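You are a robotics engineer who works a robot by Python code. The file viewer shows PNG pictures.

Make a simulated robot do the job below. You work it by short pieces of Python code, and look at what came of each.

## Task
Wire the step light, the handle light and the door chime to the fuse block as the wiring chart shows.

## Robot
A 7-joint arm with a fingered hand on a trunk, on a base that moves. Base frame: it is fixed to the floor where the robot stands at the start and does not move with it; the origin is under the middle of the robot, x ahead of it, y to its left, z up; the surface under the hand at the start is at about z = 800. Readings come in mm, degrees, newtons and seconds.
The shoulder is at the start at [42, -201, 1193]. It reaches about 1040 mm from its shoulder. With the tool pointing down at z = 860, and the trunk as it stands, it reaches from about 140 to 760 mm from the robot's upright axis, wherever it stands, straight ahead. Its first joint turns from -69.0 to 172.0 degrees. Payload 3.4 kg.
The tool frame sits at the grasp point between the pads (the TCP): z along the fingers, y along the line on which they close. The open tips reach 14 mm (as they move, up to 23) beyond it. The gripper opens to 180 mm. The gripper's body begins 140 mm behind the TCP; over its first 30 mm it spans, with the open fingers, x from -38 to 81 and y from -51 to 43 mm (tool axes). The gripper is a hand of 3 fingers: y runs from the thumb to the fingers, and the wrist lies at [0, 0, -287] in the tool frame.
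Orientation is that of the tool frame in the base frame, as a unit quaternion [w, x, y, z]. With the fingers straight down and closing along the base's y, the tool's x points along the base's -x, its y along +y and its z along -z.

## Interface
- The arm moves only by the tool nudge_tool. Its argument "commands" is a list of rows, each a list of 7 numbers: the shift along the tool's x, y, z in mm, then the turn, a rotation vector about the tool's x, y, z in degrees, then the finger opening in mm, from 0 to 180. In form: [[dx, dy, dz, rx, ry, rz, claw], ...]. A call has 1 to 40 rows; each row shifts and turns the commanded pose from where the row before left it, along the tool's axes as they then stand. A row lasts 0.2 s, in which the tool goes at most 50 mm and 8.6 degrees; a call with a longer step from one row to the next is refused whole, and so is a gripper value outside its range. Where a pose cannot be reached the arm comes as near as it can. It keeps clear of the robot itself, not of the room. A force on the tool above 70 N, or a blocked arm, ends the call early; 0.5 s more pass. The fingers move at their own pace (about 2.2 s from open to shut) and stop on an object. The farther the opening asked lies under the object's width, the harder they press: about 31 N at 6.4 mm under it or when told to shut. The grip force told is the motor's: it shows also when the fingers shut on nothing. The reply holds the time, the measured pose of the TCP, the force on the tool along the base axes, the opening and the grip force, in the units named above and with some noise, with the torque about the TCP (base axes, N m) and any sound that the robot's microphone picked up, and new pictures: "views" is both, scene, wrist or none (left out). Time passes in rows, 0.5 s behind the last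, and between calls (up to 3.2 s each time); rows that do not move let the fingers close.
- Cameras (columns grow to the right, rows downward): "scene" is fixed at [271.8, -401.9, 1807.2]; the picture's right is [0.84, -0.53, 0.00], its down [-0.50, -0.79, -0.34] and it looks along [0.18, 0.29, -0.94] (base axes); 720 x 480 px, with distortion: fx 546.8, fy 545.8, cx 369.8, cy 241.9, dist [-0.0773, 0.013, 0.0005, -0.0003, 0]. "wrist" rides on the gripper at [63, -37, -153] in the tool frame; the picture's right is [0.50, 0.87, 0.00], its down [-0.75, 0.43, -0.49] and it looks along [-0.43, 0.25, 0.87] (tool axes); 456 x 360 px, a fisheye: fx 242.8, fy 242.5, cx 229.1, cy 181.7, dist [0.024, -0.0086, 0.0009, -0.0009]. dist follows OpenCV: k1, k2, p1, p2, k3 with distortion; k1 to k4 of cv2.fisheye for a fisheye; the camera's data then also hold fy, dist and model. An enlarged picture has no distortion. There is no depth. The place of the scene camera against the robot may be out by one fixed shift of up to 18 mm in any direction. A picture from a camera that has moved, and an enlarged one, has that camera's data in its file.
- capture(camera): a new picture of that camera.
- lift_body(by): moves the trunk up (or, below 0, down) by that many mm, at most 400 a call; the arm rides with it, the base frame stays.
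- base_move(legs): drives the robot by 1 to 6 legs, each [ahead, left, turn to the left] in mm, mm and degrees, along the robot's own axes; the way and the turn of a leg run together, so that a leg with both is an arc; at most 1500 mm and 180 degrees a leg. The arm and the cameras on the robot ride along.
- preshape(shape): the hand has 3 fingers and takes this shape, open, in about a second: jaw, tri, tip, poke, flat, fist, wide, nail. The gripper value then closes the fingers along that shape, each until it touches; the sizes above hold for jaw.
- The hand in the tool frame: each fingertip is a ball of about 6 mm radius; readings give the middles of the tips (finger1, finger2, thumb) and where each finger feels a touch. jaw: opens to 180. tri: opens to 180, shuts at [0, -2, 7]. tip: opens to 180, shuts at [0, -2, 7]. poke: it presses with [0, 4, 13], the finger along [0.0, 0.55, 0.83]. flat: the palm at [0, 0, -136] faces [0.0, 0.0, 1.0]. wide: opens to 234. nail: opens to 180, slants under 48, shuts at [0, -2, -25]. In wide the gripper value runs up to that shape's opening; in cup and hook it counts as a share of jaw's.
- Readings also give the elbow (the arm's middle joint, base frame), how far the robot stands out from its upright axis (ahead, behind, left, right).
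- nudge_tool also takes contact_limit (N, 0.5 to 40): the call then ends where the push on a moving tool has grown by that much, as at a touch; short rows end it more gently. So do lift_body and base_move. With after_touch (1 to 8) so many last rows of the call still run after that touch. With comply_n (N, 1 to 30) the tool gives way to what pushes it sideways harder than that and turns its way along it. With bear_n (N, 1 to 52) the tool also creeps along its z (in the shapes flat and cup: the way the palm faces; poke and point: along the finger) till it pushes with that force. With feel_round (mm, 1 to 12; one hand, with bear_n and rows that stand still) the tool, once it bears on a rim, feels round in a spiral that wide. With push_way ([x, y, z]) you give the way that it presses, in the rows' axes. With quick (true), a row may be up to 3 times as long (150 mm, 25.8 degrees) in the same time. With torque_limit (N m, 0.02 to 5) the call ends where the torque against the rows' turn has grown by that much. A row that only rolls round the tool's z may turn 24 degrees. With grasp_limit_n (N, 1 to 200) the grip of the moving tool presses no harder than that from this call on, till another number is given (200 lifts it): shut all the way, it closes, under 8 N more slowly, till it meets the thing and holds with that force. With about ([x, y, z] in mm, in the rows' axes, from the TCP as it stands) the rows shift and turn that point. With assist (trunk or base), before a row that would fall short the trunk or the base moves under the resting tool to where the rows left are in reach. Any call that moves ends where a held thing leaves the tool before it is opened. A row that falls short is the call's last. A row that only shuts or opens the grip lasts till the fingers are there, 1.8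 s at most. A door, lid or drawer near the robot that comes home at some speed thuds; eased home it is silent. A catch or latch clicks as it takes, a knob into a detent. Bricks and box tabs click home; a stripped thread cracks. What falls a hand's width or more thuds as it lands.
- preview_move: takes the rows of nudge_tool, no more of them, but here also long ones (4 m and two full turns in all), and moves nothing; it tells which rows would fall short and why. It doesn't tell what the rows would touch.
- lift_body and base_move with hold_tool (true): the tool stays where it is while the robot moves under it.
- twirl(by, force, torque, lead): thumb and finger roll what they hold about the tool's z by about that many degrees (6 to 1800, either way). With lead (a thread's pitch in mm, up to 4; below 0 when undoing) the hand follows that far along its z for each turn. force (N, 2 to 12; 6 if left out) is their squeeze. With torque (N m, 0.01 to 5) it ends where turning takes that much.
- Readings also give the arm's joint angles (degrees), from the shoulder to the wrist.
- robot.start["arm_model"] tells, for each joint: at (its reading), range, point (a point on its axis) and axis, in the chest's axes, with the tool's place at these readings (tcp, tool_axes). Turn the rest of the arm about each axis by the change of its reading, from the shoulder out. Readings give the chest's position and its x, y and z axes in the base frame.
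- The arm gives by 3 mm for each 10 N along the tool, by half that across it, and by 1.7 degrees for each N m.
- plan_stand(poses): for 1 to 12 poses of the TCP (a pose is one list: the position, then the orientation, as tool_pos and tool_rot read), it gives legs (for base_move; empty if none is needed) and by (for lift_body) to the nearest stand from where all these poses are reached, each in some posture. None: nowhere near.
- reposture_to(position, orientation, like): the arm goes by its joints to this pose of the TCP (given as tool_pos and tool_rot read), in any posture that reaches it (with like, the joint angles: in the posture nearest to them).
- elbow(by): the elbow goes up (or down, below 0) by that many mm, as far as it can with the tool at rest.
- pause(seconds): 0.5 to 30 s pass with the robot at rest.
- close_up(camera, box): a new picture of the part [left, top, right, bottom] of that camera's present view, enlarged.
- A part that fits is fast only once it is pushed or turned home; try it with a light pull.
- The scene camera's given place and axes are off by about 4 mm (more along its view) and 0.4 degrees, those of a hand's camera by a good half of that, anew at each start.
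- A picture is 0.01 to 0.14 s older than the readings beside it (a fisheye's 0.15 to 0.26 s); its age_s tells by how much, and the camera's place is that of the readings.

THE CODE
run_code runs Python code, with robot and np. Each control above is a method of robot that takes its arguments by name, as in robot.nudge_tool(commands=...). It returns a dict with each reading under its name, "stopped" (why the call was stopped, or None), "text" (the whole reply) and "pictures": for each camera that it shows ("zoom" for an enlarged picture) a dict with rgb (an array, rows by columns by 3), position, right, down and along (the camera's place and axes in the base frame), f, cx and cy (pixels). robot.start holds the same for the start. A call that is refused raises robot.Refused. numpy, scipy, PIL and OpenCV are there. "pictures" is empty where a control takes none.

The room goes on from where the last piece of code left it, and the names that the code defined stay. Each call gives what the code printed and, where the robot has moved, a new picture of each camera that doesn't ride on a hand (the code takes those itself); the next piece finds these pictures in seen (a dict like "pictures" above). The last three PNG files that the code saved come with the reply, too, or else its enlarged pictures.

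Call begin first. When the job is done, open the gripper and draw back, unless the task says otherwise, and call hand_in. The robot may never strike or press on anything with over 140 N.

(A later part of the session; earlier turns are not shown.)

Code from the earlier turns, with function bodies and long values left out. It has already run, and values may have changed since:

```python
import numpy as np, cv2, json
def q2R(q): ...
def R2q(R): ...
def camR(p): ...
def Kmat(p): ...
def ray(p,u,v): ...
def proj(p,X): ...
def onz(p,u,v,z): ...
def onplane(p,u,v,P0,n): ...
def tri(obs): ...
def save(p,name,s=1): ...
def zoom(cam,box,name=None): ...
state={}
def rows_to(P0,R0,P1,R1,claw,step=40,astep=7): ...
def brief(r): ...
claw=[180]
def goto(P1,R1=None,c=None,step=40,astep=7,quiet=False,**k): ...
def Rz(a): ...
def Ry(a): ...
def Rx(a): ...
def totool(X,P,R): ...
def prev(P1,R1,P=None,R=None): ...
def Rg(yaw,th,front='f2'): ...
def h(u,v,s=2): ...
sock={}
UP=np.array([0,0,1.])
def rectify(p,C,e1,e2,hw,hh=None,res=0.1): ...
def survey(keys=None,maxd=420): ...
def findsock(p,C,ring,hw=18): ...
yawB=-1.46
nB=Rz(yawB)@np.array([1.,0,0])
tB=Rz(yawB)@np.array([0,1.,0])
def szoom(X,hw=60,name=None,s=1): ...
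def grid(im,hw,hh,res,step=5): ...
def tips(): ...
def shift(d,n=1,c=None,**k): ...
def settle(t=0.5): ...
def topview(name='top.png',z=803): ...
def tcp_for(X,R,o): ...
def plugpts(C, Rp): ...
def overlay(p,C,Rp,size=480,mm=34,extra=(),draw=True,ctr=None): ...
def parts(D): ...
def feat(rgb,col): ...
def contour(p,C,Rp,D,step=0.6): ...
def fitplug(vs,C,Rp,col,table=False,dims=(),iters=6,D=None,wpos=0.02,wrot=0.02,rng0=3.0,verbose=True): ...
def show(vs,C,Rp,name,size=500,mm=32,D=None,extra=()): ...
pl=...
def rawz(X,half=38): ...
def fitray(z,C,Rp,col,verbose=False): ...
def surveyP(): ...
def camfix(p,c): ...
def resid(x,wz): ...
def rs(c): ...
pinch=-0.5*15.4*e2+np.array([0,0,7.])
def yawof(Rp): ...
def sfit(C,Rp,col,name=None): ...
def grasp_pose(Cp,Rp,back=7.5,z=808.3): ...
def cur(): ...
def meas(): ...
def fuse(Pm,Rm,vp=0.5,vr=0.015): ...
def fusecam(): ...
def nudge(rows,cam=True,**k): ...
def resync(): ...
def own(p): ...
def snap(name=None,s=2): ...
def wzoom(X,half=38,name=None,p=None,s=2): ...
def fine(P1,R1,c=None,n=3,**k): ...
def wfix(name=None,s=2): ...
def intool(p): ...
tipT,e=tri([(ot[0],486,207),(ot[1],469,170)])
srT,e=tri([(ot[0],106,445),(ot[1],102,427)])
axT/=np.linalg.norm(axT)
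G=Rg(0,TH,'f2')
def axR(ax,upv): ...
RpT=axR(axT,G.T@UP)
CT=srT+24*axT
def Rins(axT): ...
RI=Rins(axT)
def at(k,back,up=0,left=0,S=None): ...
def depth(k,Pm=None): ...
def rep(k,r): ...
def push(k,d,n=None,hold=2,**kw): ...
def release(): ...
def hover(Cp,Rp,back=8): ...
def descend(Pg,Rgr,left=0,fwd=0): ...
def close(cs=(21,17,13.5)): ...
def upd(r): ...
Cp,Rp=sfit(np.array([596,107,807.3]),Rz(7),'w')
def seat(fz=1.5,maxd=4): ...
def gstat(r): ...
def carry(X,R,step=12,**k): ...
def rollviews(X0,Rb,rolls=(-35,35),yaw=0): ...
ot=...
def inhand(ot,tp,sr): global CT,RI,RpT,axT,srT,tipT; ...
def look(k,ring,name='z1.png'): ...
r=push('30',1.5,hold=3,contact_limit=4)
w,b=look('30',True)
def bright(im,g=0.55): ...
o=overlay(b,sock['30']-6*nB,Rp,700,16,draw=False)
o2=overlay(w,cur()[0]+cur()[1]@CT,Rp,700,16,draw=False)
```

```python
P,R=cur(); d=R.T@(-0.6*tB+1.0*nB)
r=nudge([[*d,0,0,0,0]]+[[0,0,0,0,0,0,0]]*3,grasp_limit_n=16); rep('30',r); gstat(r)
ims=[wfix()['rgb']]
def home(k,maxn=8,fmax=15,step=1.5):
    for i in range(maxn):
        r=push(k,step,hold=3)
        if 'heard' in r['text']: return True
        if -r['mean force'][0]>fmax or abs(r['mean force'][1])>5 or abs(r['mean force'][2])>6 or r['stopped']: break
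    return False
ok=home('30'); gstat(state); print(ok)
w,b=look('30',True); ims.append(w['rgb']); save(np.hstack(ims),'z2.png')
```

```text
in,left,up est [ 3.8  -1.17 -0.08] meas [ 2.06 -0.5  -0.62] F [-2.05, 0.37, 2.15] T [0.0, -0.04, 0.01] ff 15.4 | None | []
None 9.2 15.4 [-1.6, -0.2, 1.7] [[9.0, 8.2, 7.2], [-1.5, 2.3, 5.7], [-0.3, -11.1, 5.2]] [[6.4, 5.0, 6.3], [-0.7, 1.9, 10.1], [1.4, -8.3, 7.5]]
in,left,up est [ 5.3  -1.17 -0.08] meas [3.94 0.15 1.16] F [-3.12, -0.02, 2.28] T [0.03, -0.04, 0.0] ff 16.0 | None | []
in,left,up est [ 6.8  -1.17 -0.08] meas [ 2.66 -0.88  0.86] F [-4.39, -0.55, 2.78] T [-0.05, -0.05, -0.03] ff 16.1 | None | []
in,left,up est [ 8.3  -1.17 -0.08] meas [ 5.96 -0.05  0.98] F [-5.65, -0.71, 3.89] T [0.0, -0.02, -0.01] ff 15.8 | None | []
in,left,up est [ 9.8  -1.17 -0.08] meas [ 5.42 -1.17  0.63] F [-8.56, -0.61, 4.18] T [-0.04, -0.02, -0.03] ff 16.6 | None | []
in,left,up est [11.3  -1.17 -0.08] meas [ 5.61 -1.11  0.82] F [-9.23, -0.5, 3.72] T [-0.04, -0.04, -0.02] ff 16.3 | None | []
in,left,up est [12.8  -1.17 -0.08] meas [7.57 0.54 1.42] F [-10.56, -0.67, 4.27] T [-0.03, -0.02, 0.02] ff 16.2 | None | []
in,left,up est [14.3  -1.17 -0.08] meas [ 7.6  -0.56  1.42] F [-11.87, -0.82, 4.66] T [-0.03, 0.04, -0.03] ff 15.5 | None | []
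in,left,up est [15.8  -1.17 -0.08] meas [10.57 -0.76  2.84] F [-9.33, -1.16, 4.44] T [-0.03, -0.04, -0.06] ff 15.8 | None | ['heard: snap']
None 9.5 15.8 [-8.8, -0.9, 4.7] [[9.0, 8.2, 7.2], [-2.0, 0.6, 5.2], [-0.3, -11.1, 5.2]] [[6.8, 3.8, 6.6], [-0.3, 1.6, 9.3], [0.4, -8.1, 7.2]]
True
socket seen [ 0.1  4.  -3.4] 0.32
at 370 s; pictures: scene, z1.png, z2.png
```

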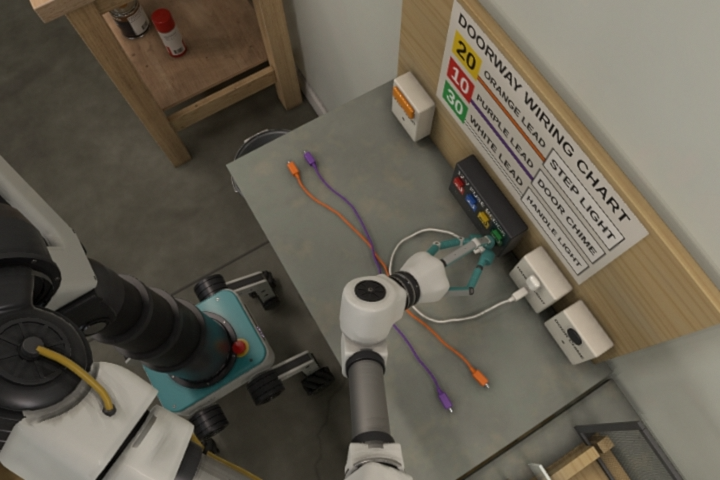

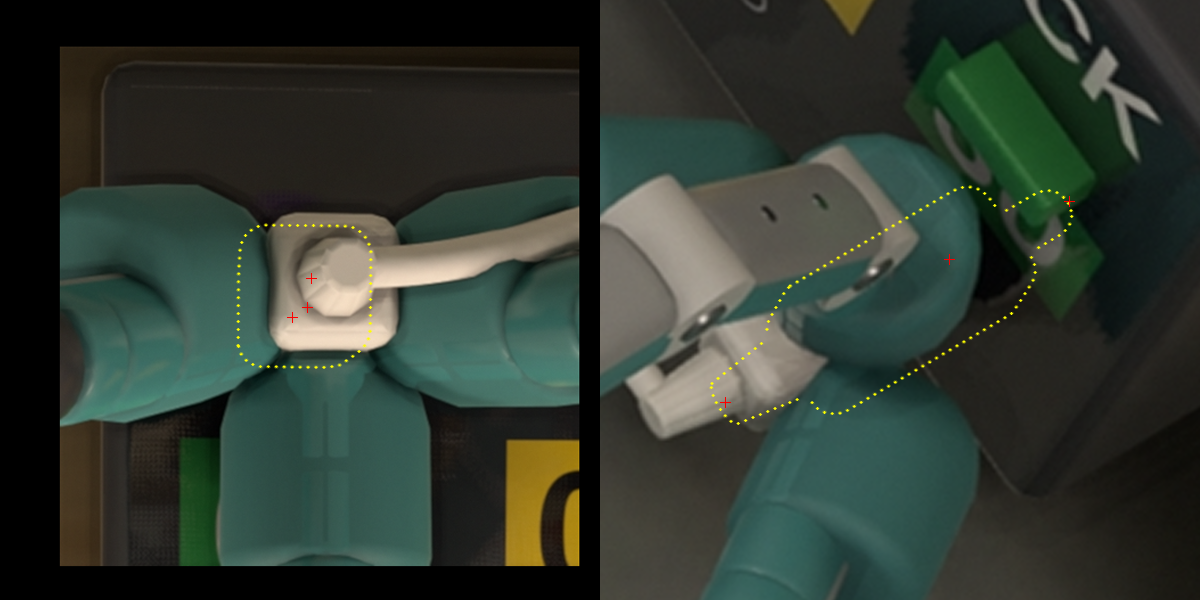

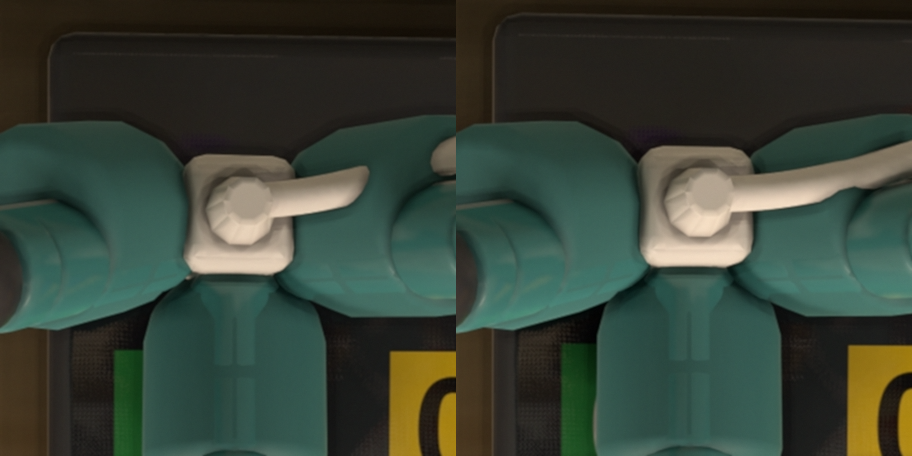

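```python
def unload(k,pull=2.0):
    r=state
    for i in range(8):
        F=np.array(r.get('mean force',r['contact_force']))
        if F[0]>pull*0.8 and abs(F[1])<1.5 and abs(F[2])<1.5: break
        d=np.clip([(F[0]-pull)*0.35,F[1]*0.25,F[2]*0.25],-3,3)
        P,R=cur(); c=claw[0]
        r=nudge([[*(R.T@d/2),0,0,0,c]]*2+[[0,0,0,0,0,0,c]]*3,cam=False); rep(k,r)
    return r
def release(k):
    r=push(k,1.0,hold=2)
    P,R=cur(); b=R.T@(-nB); u=R.T@UP
    r=nudge([[0,0,0,0,0,0,21]]); brief(r); print(r.get('touch'),r['fingertips'])
    r=nudge([[*(b*4),0,0,0,21],[*(b*4+u*1),0,0,0,25],[*(b*4+u*2),0,0,0,25]]); brief(r); print(r.get('touch'),[l for l in r['text'].split('\n') if 'heard' in l])
    w=wfix()
    r=shift(-10*nB+8*UP,4,contact_limit=3); print(r['stopped'],r['contact_force'],r.get('touch'))
    if r['stopped']: return
    r=shift(-10*nB+20*UP,5,contact_limit=3); print(r['stopped'],r['contact_force'],r.get('touch'))
    if r['stopped']: return
    r=shift(-30*nB+25*UP,4); print(r['stopped'],r['contact_force'],r.get('touch'))
    b=szoom(sock[k]-15*nB,60); w1=wzoom(sock[k]-15*nB)
    show([w,w1,b],sock[k]-14*nB,Rz(yawB),'z1.png',500,34,extra=[sock[k]])
r=unload('30')
release('30')
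```

```text
in,left,up est [12.81 -1.54  1.03] meas [10.41 -1.14  3.2 ] F [-4.67, -0.28, 2.74] T [-0.03, -0.01, 0.03] ff 15.8 | None | []
in,left,up est [10.43 -1.62  1.68] meas [10.31 -1.44  1.6 ] F [-0.85, 0.52, 0.42] T [0.0, 0.0, -0.03] ff 10.9 | None | []
in,left,up est [ 9.55 -1.52  1.71] meas [10.01 -1.49  1.39] F [1.18, 0.02, 0.1] T [0.0, -0.04, 0.0] ff 11.1 | None | []
in,left,up est [ 9.26 -1.52  1.73] meas [10.04 -1.82  1.08] F [3.06, -0.21, 0.67] T [0.0, -0.06, 0.0] ff 16.1 | None | []
in,left,up est [10.26 -1.52  1.73] meas [10.13 -1.41  0.98] F [1.28, -1.19, 1.99] T [-0.02, -0.04, -0.02] ff 16.2 | None | []
stop None t 376.4 pos [607.1, -242.3, 855.4] rot [0.498, 0.202, 0.831, 0.142] F [0.1, 0.0, 0.1] T [0.01, 0.02, 0.03] op 21.8 ff 0.1 J [45.0, 58.7, -98.5, 106.2, -32.6, -52.2, 53.7]
None [[15.3, 8.6, 7.5], [-15.6, 9.5, 7.9], [0.1, -17.2, 7.9]]
stop None t 377.6 pos [596.1, -243.2, 858.9] rot [0.498, 0.202, 0.831, 0.141] F [0.7, -0.2, -0.4] T [0.02, 0.01, 0.02] op 25.5 ff 0.1 J [44.2, 59.8, -98.4, 108.3, -33.2, -53.3, 53.5]
None []
None [0.2, -0.1, 0.1] None
None [0.1, 0.1, 0.0] None
None [0.0, -0.9, 0.1] None
at 382 s; pictures: scene, z1.png
```

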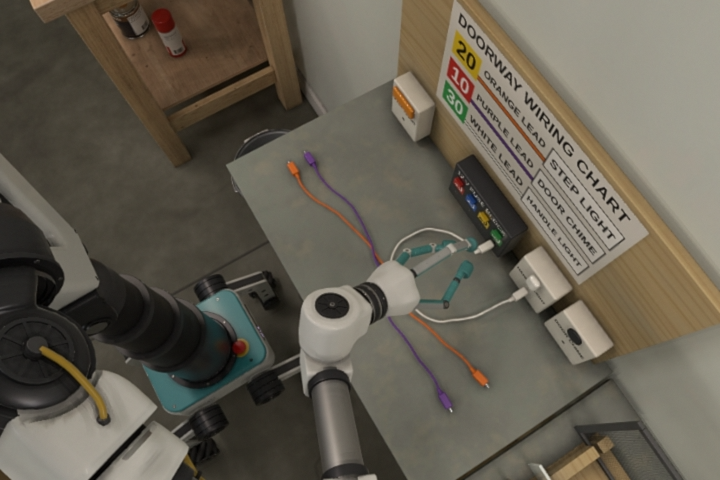

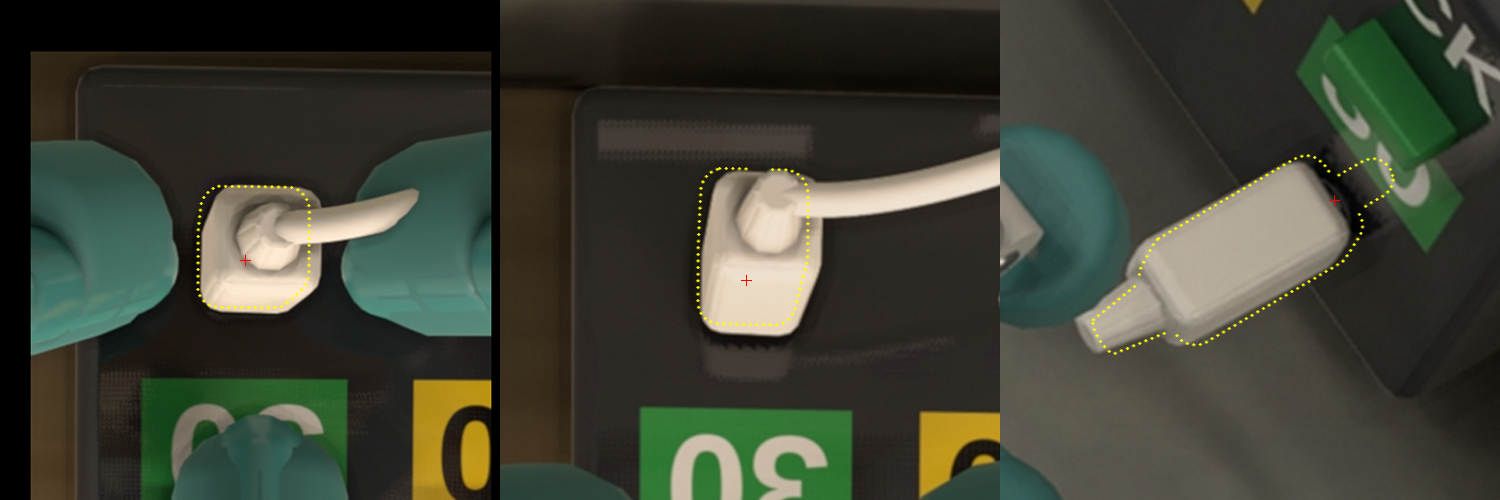

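```python
RS=Rg(yawB,62,'f2')
def sq(k,back,up=0,left=0): return sock[k]-back*nB+up*UP+left*tB-RS@pinch
tipT=pinch+RS.T@(31*nB); srT=pinch+RS.T@(-16*nB); axT=RS.T@nB; RpT=axR(axT,G.T@UP); CT=srT+24*axT
r=goto(sq('30',55,25,0.7),RS,26,step=10)
r=goto(sq('30',38,6,0.7),RS,26,step=5,contact_limit=3)
r=fine(sq('30',31,-0.5,0.7),RS,26,step=3,contact_limit=3)
r=fine(sq('30',25,-1.0,0.7),RS,23,step=2,contact_limit=3); gstat(r)
w=wfix(); b=szoom(sock['30']-15*nB,60); P,R=cur()
show([w,b],sock['30']-15.8*nB,Rz(yawB),'z1.png',600,34,extra=[P+R@pinch])
```

```text
stop None t 383.2 pos [574.5, -241.8, 881.3] rot [0.501, 0.231, 0.825, 0.126] F [0.2, -0.2, 0.6] T [-0.01, 0.0, -0.01] op 25.6 ff 0.1 J [44.2, 60.8, -98.6, 115.4, -29.8, -61.5, 50.9]
stop None t 384.9 pos [592.4, -240.3, 862.0] rot [0.501, 0.231, 0.825, 0.126] F [-0.6, -0.1, 0.0] T [-0.04, 0.04, -0.03] op 25.6 ff 0.1 J [44.5, 58.2, -99.2, 109.9, -30.6, -59.2, 53.1]
fine 1 [ 0.03  0.09 -0.03] None elbow [181.1, -508.9, 1151.0] F [0.0, 0.2, 0.4]
fine 2 [-0.1   0.03 -0.09] None elbow [181.3, -507.9, 1150.8] F [0.3, 0.5, -0.6]
None 23.7 0.0 [0.3, 0.5, -0.6] [[14.6, 9.0, 7.8], [-14.3, 9.1, 6.9], [-0.1, -17.7, 6.7]] None
at 388 s; pictures: scene, z1.png
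```

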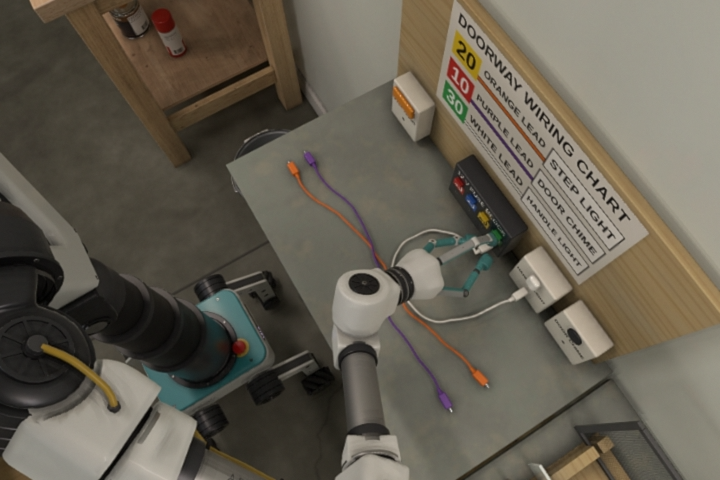

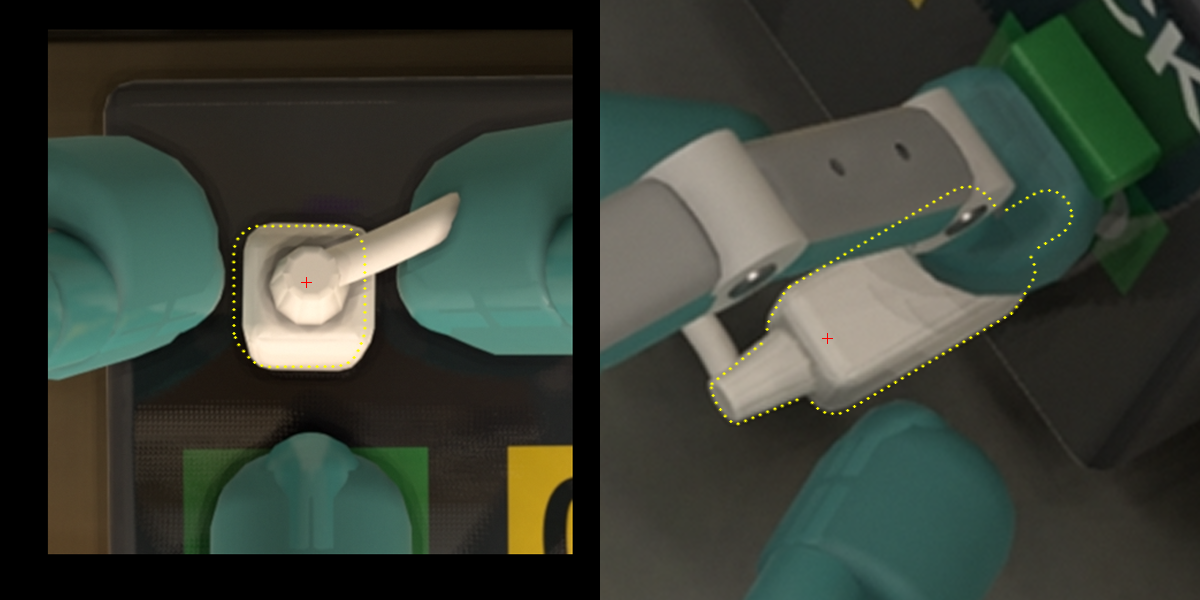

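```python
r=nudge([[0,0,0,0,0,0,0]]*4,grasp_limit_n=7); gstat(r)
P,R=cur()
r=nudge([[*(R.T@(1.0*nB)),0,0,0,0]]+[[0,0,0,0,0,0,0]]*3,grasp_limit_n=20); gstat(r); rep('30',r)
def gap(k,col,name=None):
    b=szoom(sock[k]-15*nB,60); return b
bs=[]
for i in range(6):
    r=push('30',1.5,hold=3); bs.append(szoom(sock['30']-15*nB,60))
    if -r['mean force'][0]>14: break
gstat(r)
show([bs[0],bs[len(bs)//2],bs[-1]],sock['30']-14*nB,Rz(yawB),'z1.png',500,30)
```

```text
None 10.7 4.9 [0.8, -0.6, 1.2] [[10.4, 6.5, 7.9], [-3.3, 1.9, 7.1], [-0.7, -12.6, 6.5]] [[9.2, 2.8, 7.6], [0.4, 0.6, 9.3], [2.1, -9.2, 6.7]]
None 10.8 19.6 [-0.4, -0.4, 3.1] [[10.6, 7.8, 6.5], [-3.3, 1.7, 6.7], [-0.7, -11.3, 6.2]] [[8.4, 5.4, 6.7], [-0.6, 2.6, 11.2], [2.3, -8.0, 5.8]]
in,left,up est [ 6.9   0.74 -1.1 ] meas [8.74 0.57 1.38] F [-0.26, -0.85, 2.54] T [-0.01, -0.07, -0.01] ff 19.6 | None | []
in,left,up est [ 8.4   0.74 -1.1 ] meas [7.94 0.46 1.84] F [-0.71, -0.2, 2.83] T [0.01, -0.08, -0.04] ff 19.8 | None | []
in,left,up est [ 9.9   0.74 -1.1 ] meas [7.94 0.56 1.84] F [-1.84, -0.01, 4.26] T [-0.02, -0.06, 0.02] ff 19.6 | None | []
in,left,up est [11.4   0.74 -1.1 ] meas [8.33 0.77 1.84] F [-6.47, -1.09, 5.46] T [0.0, -0.09, -0.02] ff 20.0 | None | []
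in,left,up est [12.9   0.74 -1.1 ] meas [ 8.15 -0.28  0.83] F [-7.59, -1.1, 5.33] T [0.01, -0.07, -0.01] ff 20.1 | None | []
in,left,up est [14.4   0.74 -1.1 ] meas [8.11 1.76 2.14] F [-9.66, -0.89, 6.42] T [-0.01, -0.06, 0.0] ff 19.8 | None | []
in,left,up est [15.9   0.74 -1.1 ] meas [10.53  1.02  1.64] F [-10.87, -1.26, 5.9] T [-0.01, -0.01, -0.05] ff 20.2 | None | []
None 10.8 20.2 [-10.7, -1.1, 5.9] [[9.5, 6.8, 6.8], [-2.3, 2.1, 6.1], [-0.7, -11.3, 6.2]] [[8.3, 4.1, 7.0], [0.2, 0.8, 11.1], [1.7, -7.9, 5.9]]
at 399 s; pictures: scene, z1.png
```

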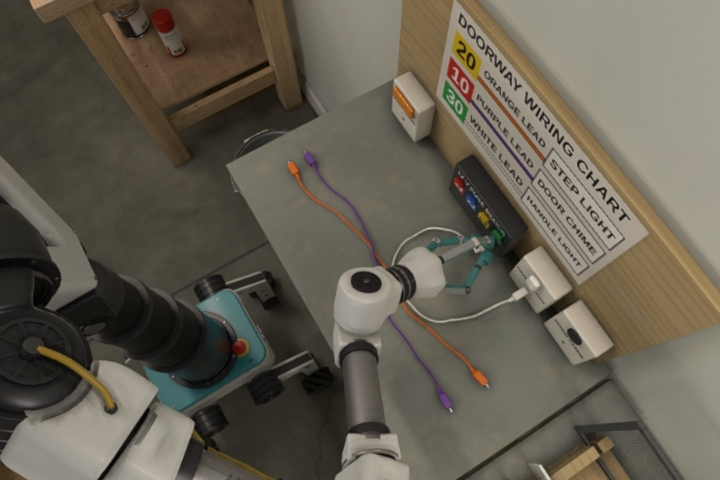

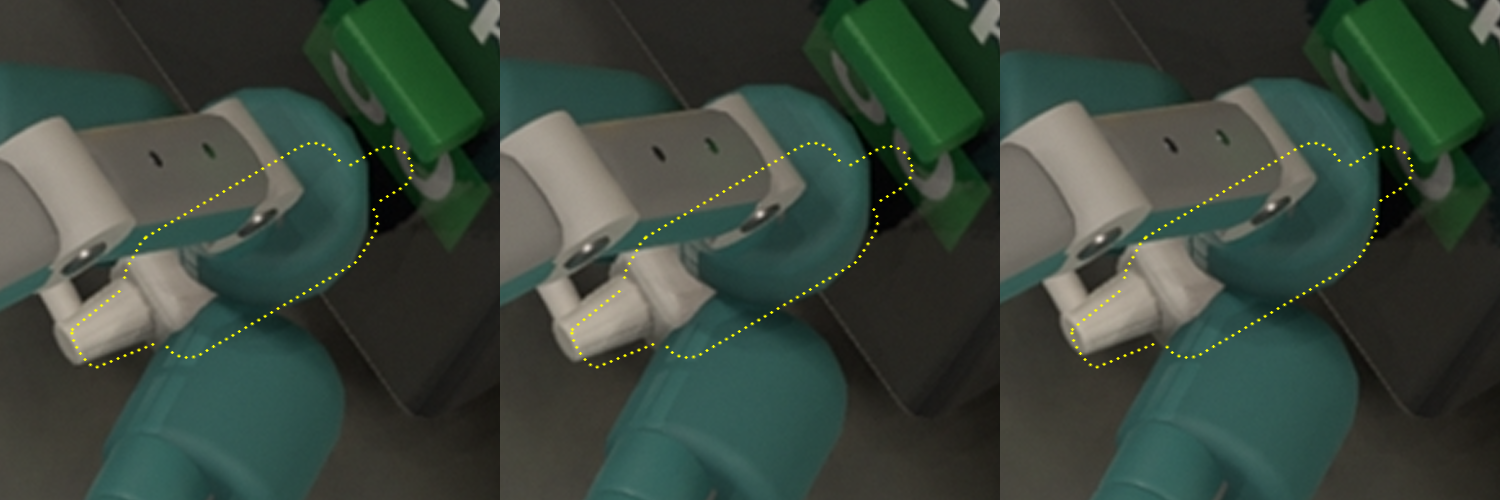

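```python
P,R=cur()
r=nudge([[*(R.T@(0.8*UP-0.2*tB)),0,0,0,0]]*2+[[0,0,0,0,0,0,0]]*3); rep('30',r)
bs=[szoom(sock['30']-15*nB,60)]
for i in range(5):
    r=push('30',1.5,hold=3); bs.append(szoom(sock['30']-15*nB,60))
    if -r['mean force'][0]>15: break
gstat(r)
show([bs[0],bs[len(bs)//2],bs[-1]],sock['30']-14*nB,Rz(yawB),'z1.png',500,30)
```

```text
in,left,up est [15.9   0.34  0.5 ] meas [10.9   0.71  1.94] F [-10.64, -0.46, 5.2] T [-0.03, 0.0, 0.0] ff 20.1 | None | []
in,left,up est [17.4   0.34  0.5 ] meas [10.51  0.6   1.74] F [-11.75, -0.99, 5.85] T [0.01, -0.01, -0.01] ff 20.0 | None | []
in,left,up est [18.9   0.34  0.5 ] meas [11.82  0.18  3.35] F [-12.31, -0.67, 5.8] T [-0.01, -0.01, -0.02] ff 20.0 | None | []
in,left,up est [20.4   0.34  0.5 ] meas [11.33 -0.32  4.33] F [-14.34, -1.16, 6.96] T [-0.04, 0.02, -0.02] ff 20.0 | None | []
in,left,up est [21.9   0.34  0.5 ] meas [12.74 -0.45  4.76] F [-15.46, -0.84, 7.59] T [-0.03, -0.04, 0.01] ff 20.3 | None | []
None 12.3 20.3 [-15.9, -1.3, 6.6] [[8.7, 6.2, 5.9], [0.6, -0.2, 4.1], [0.8, -12.0, 5.4]] [[8.0, 4.6, 5.6], [1.7, -1.4, 10.4], [1.4, -8.4, 5.9]]
at 405 s; pictures: scene, z1.png
```

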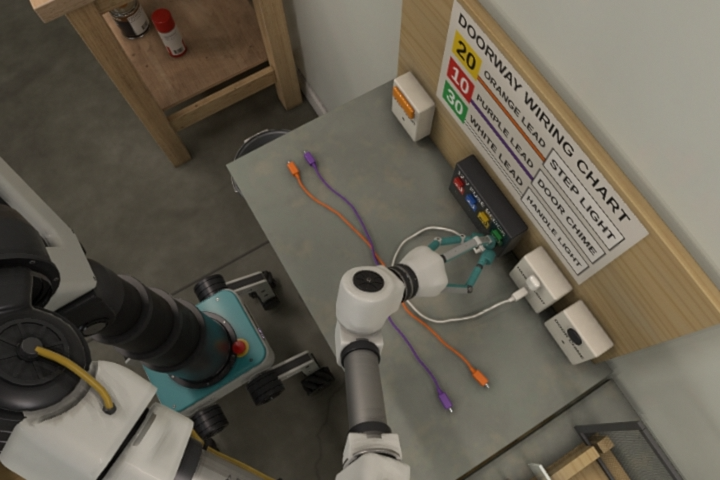

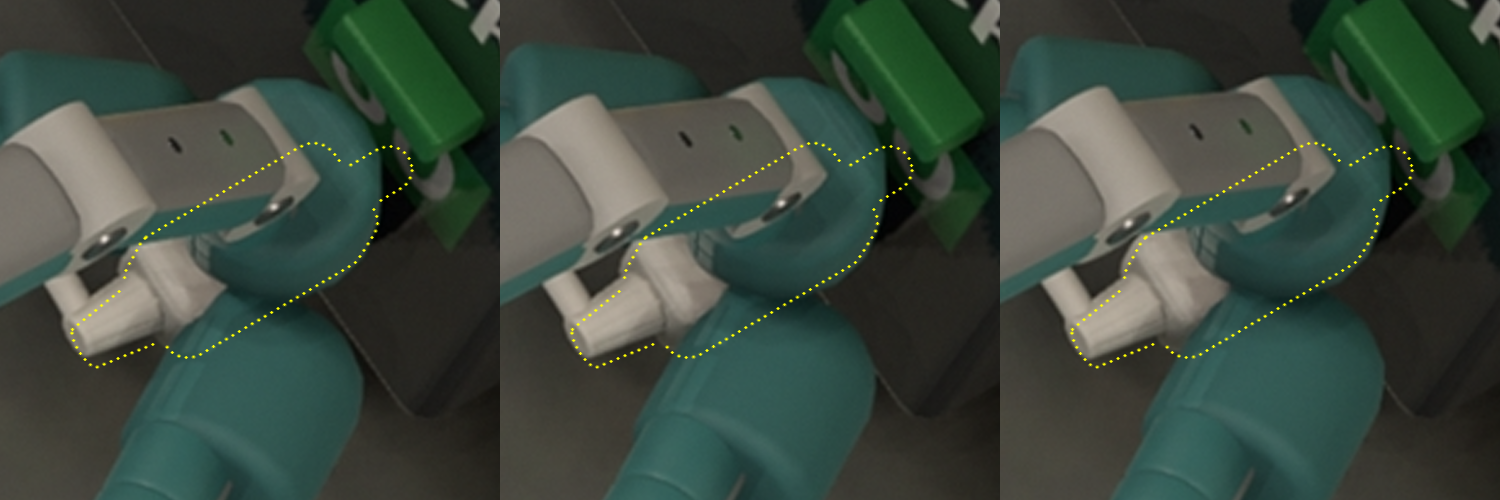

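```python
def unload(k,keep=2.5):
    r=state
    for i in range(8):
        F=np.array(r.get('mean force',r['contact_force']))
        if F[0]>-keep-1 and abs(F[1])<1.5 and abs(F[2])<2.5: break
        d=np.clip([(F[0]+keep)*0.4,F[1]*0.25,F[2]*0.15],-3.5,3.5)
        P,R=cur(); c=claw[0]
        r=nudge([[*(R.T@d/2),0,0,0,c]]*2+[[0,0,0,0,0,0,c]]*3,cam=False); rep(k,r)
    return r
def release(k):
    P,R=cur(); b=R.T@(-nB); u=R.T@UP
    r=nudge([[0,0,0,0,0,0,21]]); brief(r); print(r.get('touch'),r['fingertips'])
    r=nudge([[*(b*4),0,0,0,21],[*(b*4+u*1),0,0,0,25],[*(b*4+u*2),0,0,0,25]]); brief(r); print(r.get('touch'),[l for l in r['text'].split('\n') if 'heard' in l])
    w=wfix()
    r=shift(-10*nB+8*UP,4,contact_limit=3); print(r['stopped'],r['contact_force'],r.get('touch'))
    if r['stopped']: return
    r=shift(-10*nB+20*UP,5,contact_limit=3); print(r['stopped'],r['contact_force'],r.get('touch'))
    if r['stopped']: return
    r=shift(-35*nB+20*UP,4); print(r['stopped'],r['contact_force'],r.get('touch'))
    b=szoom(sock[k]-15*nB,60); w1=wzoom(sock[k]-15*nB)
    show([w,w1,b],sock[k]-14*nB,Rz(yawB),'z1.png',500,34,extra=[sock[k]])
    save(bright(overlay(b,sock[k]-10*nB,Rp,600,22,draw=False)['rgb'],0.7),'z2.png')
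r=unload('30')
release('30')
```

```text
in,left,up est [18.4   0.04  1.64] meas [12.45 -0.55  4.96] F [-10.65, -0.37, 4.51] T [0.0, -0.04, 0.01] ff 20.0 | None | []
in,left,up est [15.15 -0.14  2.32] meas [13.26  0.19  3.87] F [-4.2, 0.08, 2.97] T [0.01, -0.07, 0.05] ff 20.5 | None | []
in,left,up est [14.47 -0.14  2.76] meas [13.35  0.1   4.04] F [-2.81, -0.19, 2.33] T [0.0, -0.05, 0.05] ff 19.8 | None | []
stop None t 410.1 pos [612.2, -243.6, 859.0] rot [0.499, 0.232, 0.826, 0.126] F [-0.7, 0.6, 0.0] T [0.02, -0.01, 0.0] op 20.9 ff 0.0 J [45.0, 57.1, -97.6, 107.1, -28.7, -56.6, 52.3]
[None, [-28.4, 17.3, -2.0], None] [[14.0, 8.8, 6.9], [-13.1, 8.0, 7.4], [-0.5, -16.3, 6.8]]
stop None t 411.1 pos [600.1, -242.9, 859.7] rot [0.499, 0.232, 0.826, 0.126] F [-0.1, -0.3, 0.7] T [-0.02, -0.02, 0.0] op 25.9 ff 0.0 J [44.2, 58.0, -97.6, 108.9, -29.4, -57.7, 52.3]
None []
None [-0.4, 0.5, 0.1] None
None [0.8, -0.5, 1.9] None
None [-0.4, -0.5, 0.5] None
at 415 s; pictures: scene, z1.png, z2.png
```

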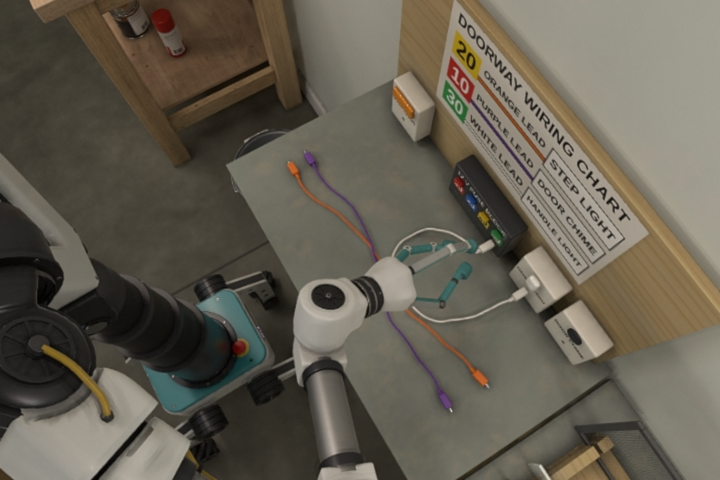

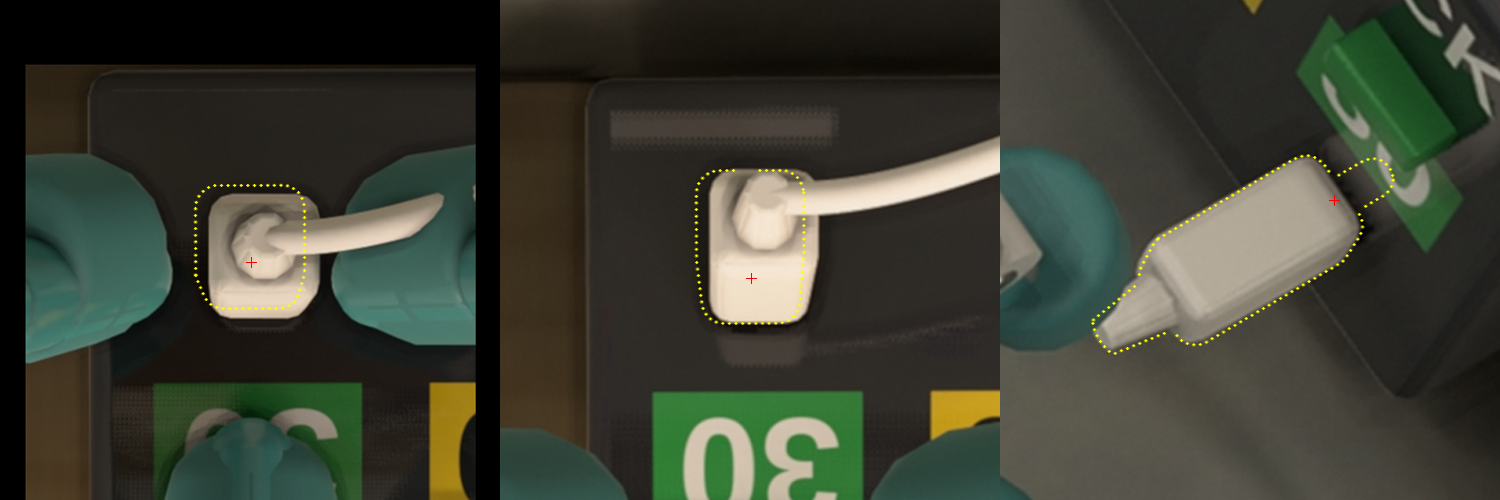

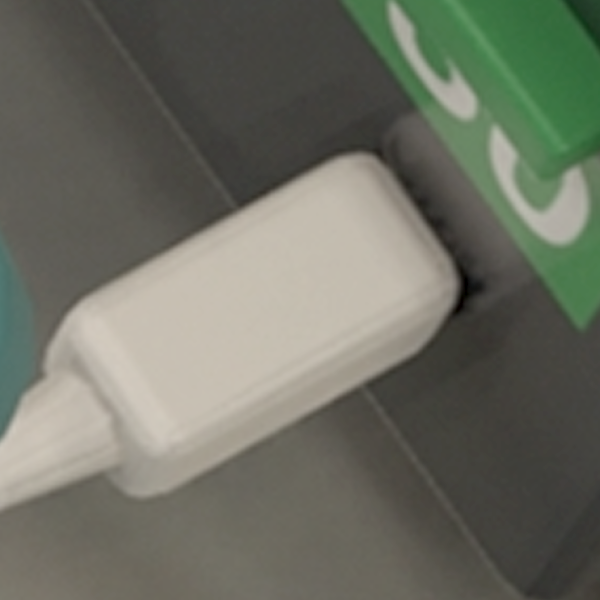

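```python
r=goto([500,-380,950],Rg(0,45,'f2'),30); print(r['elbow'])
topview()
save(snap(),'w.png',2)
```

```text
stop None t 416.9 pos [497.9, -381.6, 951.8] rot [0.371, 0.239, 0.892, 0.1] F [-0.2, 1.1, 0.1] T [0.01, 0.03, -0.01] op 32.1 ff 0.1 J [50.0, 91.3, -93.0, 133.1, 1.9, -42.0, 28.4]
[39.3, -585.9, 1307.1]
at 417 s; pictures: scene, top.png, w.png
```

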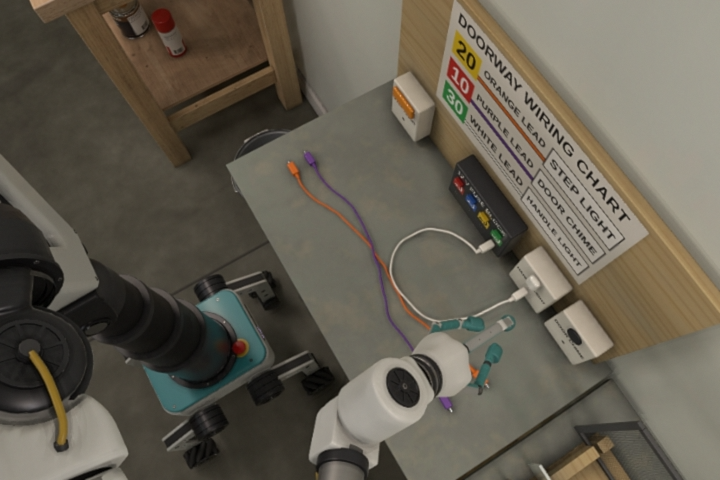

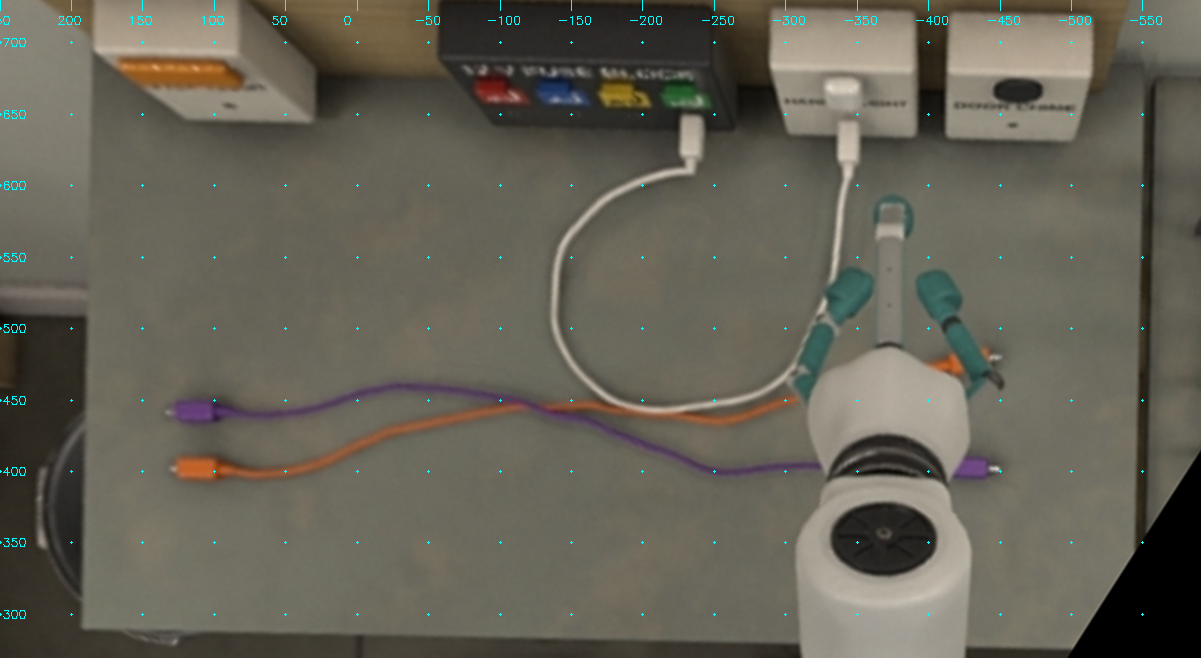

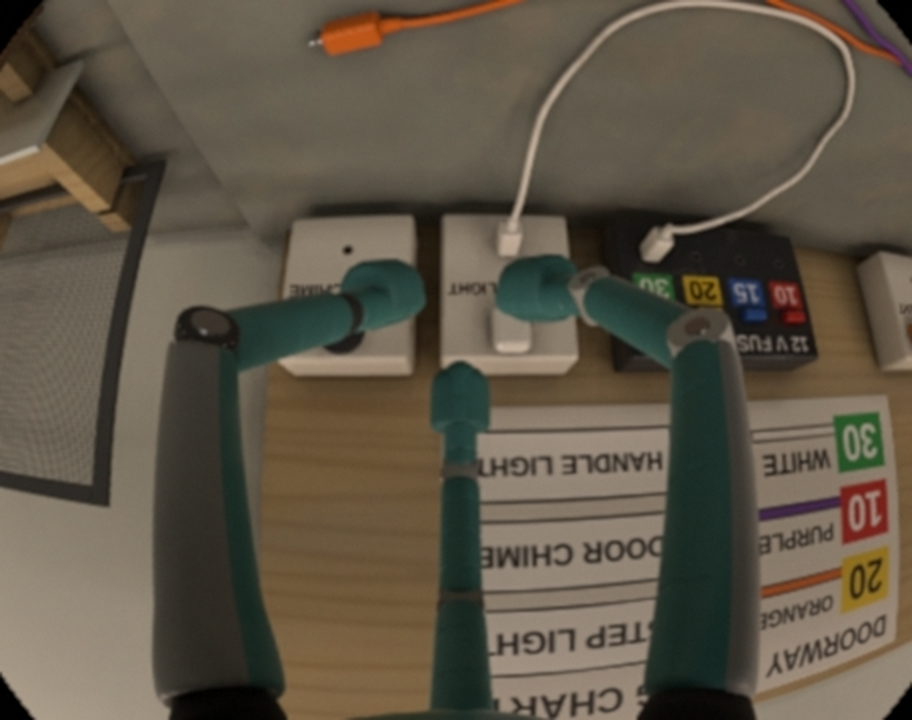

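```python
pl['pL']=(np.array([441.,112,807.3]),Rz(90),'p'); pl['oL']=(np.array([402.,110,807.3]),Rz(88),'o')
for k in ['pL','oL']:
    C,Rp_=sfit(*pl[k]); pl[k]=(C,Rp_,pl[k][2])
for k in ['pR','oR','pL','oL']:
    Pg,Rgr=grasp_pose(pl[k][0],pl[k][1],8)
    P,R=cur()
    rows=rows_to(P,R,Pg+[0,0,60],Rgr,26,step=60,astep=10)+rows_to(Pg+[0,0,60],Rgr,Pg,Rgr,26,step=30)
    print(k,len(rows),robot.preview_move(commands=rows)['text'])
```

```text
fit C [441.6  108.6  807.29] yaw,pitch(down+),roll [90.57  0.03 -1.09] n [142] med 0.09 {}
score 29.3
fit C [401.9  106.54 807.31] yaw,pitch(down+),roll [88.65 -0.09  0.06] n [142] med 0.12 {}
score 29.2
pR 12 every row is in reach
fingertips at the last pose, as now bent (base frame): [[423.0, -419.0, 805.0], [403.0, -437.0, 831.0], [385.0, -417.0, 804.0]]
oR 11 every row is in reach
fingertips at the last pose, as now bent (base frame): [[495.0, -417.0, 805.0], [479.0, -438.0, 832.0], [457.0, -422.0, 805.0]]
pL 12 every row is in reach
fingertips at the last pose, as now bent (base frame): [[424.0, 99.0, 804.0], [443.0, 118.0, 831.0], [462.0, 100.0, 804.0]]
oL 11 every row is in reach
fingertips at the last pose, as now bent (base frame): [[384.0, 98.0, 804.0], [404.0, 117.0, 831.0], [422.0, 97.0, 804.0]]
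at 417 s; pictures: scene, 771_zoom.png, 772_zoom.png
```

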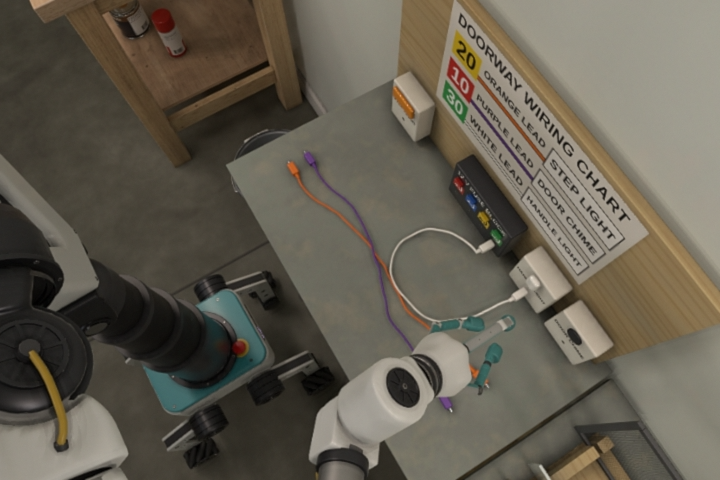

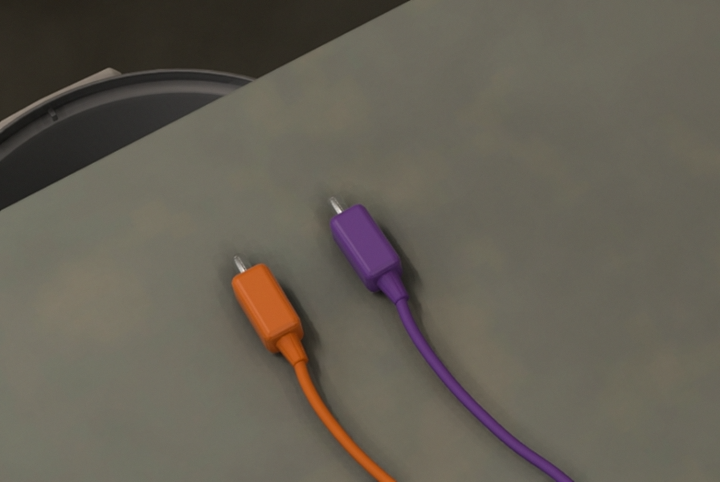

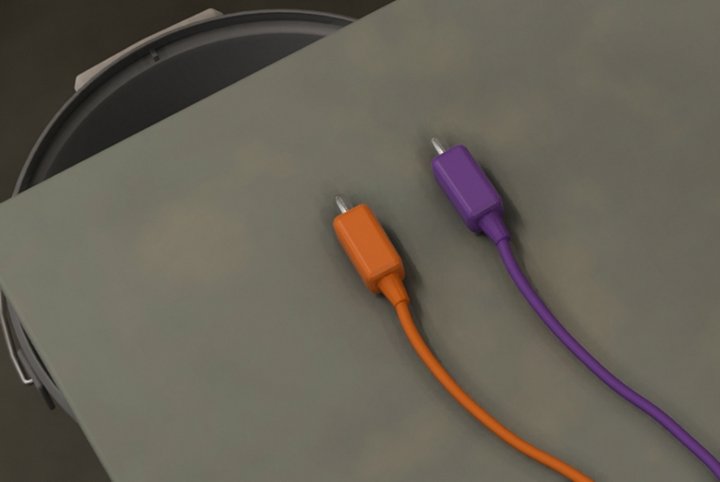

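```python
r=goto([480,-200,950],Rg(-30,45,'f2'),26); print(r['elbow'])
Cp,Rp=sfit(*pl['oR'])
Pg,Rgr=hover(Cp,Rp)
```

```text
stop None t 418.6 pos [480.8, -196.6, 948.1] rot [0.384, 0.462, 0.8, 0.0] F [0.1, -0.1, -0.4] T [0.0, -0.01, -0.02] op 25.4 ff 0.1 J [52.5, 45.4, -94.8, 137.9, 8.8, -112.8, 56.0]
[251.9, -454.9, 1135.8]
fit C [ 476.38 -429.13  807.3 ] yaw,pitch(down+),roll [-80.86   0.1    0.95] n [153] med 0.05 {}
score 29.1
every row is in reach
stop None t 420.6 pos [475.7, -422.5, 879.9] rot [0.418, 0.73, 0.503, -0.198] F [-0.6, 0.2, -1.1] T [0.04, 0.01, 0.0] op 25.4 ff 0.0 J [65.1, 49.4, -108.4, 113.5, 34.6, -115.5, 95.6]
[264.0, -473.9, 1193.5]
fine 0 [-0.82 -0.06 -0.58] None elbow [266.4, -466.9, 1176.9] F [0.0, 0.2, 0.1]
fine 2 [-0.18  0.02  0.19] None elbow [262.3, -463.5, 1171.2] F [0.5, -0.1, -0.1]
[61.0, 46.9, -109.0, 108.0, 32.2, -111.5, 97.0]
at 423 s; pictures: scene, z1.png
```

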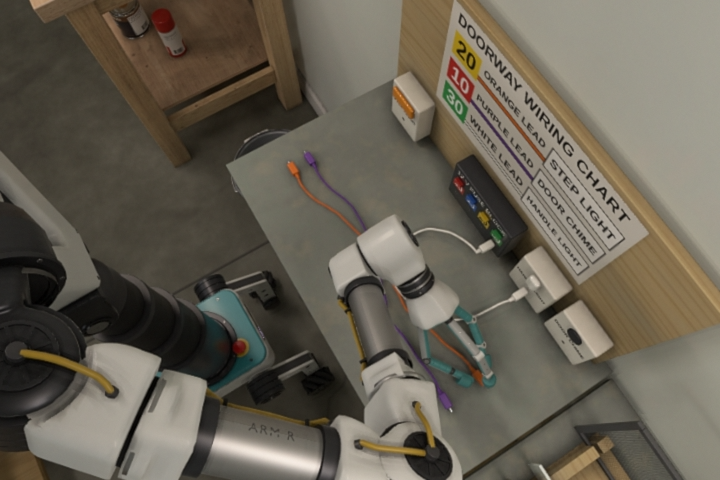

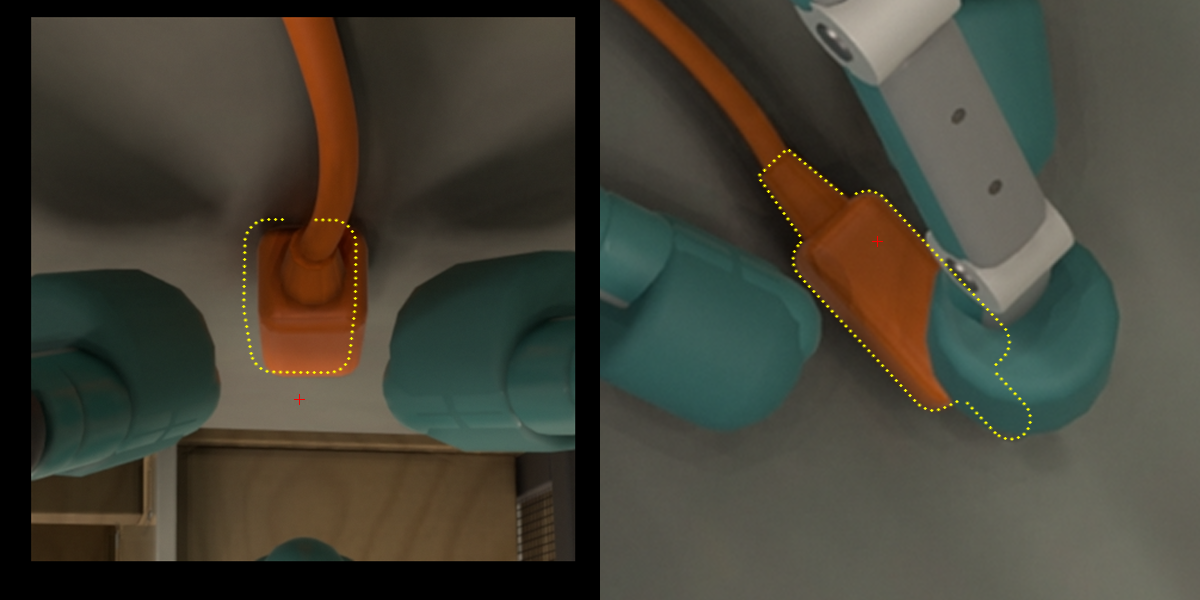

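```python
def grab(Pg,Rgr,left=0,fwd=0):
    r=descend(Pg,Rgr,left,fwd)
    r=seat(1.2)
    ims=[wfix()['rgb']]
    P,R=cur(); dn=R.T@(-UP)
    for c,d in ((21,0.9),(17,0.9)):
        r=nudge([[*(dn*d),0,0,0,c]]+[[0,0,0,0,0,0,c]]*2,cam=False); print(c,r['opening'],r['finger_force'],r['mean force'],r['fingertips'],r.get('touch'))
    r=seat(1.8,1.7)
    ims.append(wfix()['rgb'])
    r=nudge([[0,0,0,0,0,0,0]]*3,grasp_limit_n=7); gstat(r)
    ims.append(wfix()['rgb'])
    r=shift([0,0,6],3); gstat(r)
    r=settle(1); ims.append(wfix()['rgb'])
    if r['finger_force']>3 and not r['stopped']:
        r=shift([0,0,14],4); gstat(r)
    ims.append(wfix()['rgb'])
    save(np.hstack([i[100:356,110:346] for i in ims]),'z2.png',1.25)
    X=cur()[0]+cur()[1]@pinch; b=szoom(X,60,'z1.png')
    return r
r=grab(Pg,Rgr,left=1.4)
```

```text
stop None t 424.8 pos [475.0, -419.8, 823.4] rot [0.416, 0.73, 0.503, -0.2] F [-0.9, 0.2, -0.9] T [0.03, 0.02, -0.02] op 25.4 ff 0.1 J [60.2, 45.8, -109.2, 105.9, 32.0, -110.8, 96.9]
stop None t 425.8 pos [476.7, -421.1, 820.5] rot [0.416, 0.73, 0.503, -0.2] F [-0.8, -0.4, 0.2] T [-0.03, -0.01, 0.02] op 25.4 ff 0.1 J [59.9, 45.6, -109.3, 105.3, 31.9, -110.5, 96.9]
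None
818.6526160922061 [None, None, [4.3, -21.0, 13.5]] [-0.1, 0.0, 1.3]
  z 818.2 [-0.18, -0.9, 1.55] [None, None, [3.5, -20.8, 14.7]]
21 18.4 1.2 [0.1, 0.16, 0.44] [[11.9, 5.5, 5.3], [-11.4, 5.9, 6.1], [0.1, -14.7, 7.1]] [[9.2, 2.4, 5.8], None, [2.9, -10.6, 8.7]]
17 16.6 0.9 [0.17, 0.48, 1.51] [[10.1, 7.1, 7.1], [-9.7, 6.1, 5.3], [0.6, -13.1, 6.5]] [[9.1, 3.3, 6.7], None, [2.5, -9.5, 9.4]]
  z 816.0 [-0.22, 0.22, 3.43] [[9.6, 2.4, 7.7], None, [2.9, -13.1, 11.5]]
None 13.9 7.1 [0.3, 0.7, 1.7] [[10.5, 7.3, 6.6], [-5.7, 4.3, 4.8], [-0.1, -12.8, 7.4]] [[7.8, 4.4, 7.2], [-2.2, 3.5, 9.2], [2.1, -8.7, 6.9]]
None 14.0 6.1 [0.3, 0.8, 0.0] [[9.8, 6.4, 7.0], [-5.7, 4.3, 4.8], [-0.1, -12.8, 7.4]] [[8.4, 2.7, 6.4], [-0.4, 1.9, 8.5], [2.6, -10.3, 8.1]]
None 12.6 7.3 [0.2, 0.3, -1.0] [[9.8, 6.4, 7.0], [-5.5, 4.6, 6.7], [-0.1, -12.8, 7.4]] [[7.9, 2.8, 7.6], [-2.0, 1.6, 8.9], [2.2, -10.0, 7.1]]
at 435 s; pictures: scene, z2.png, z1.png
```

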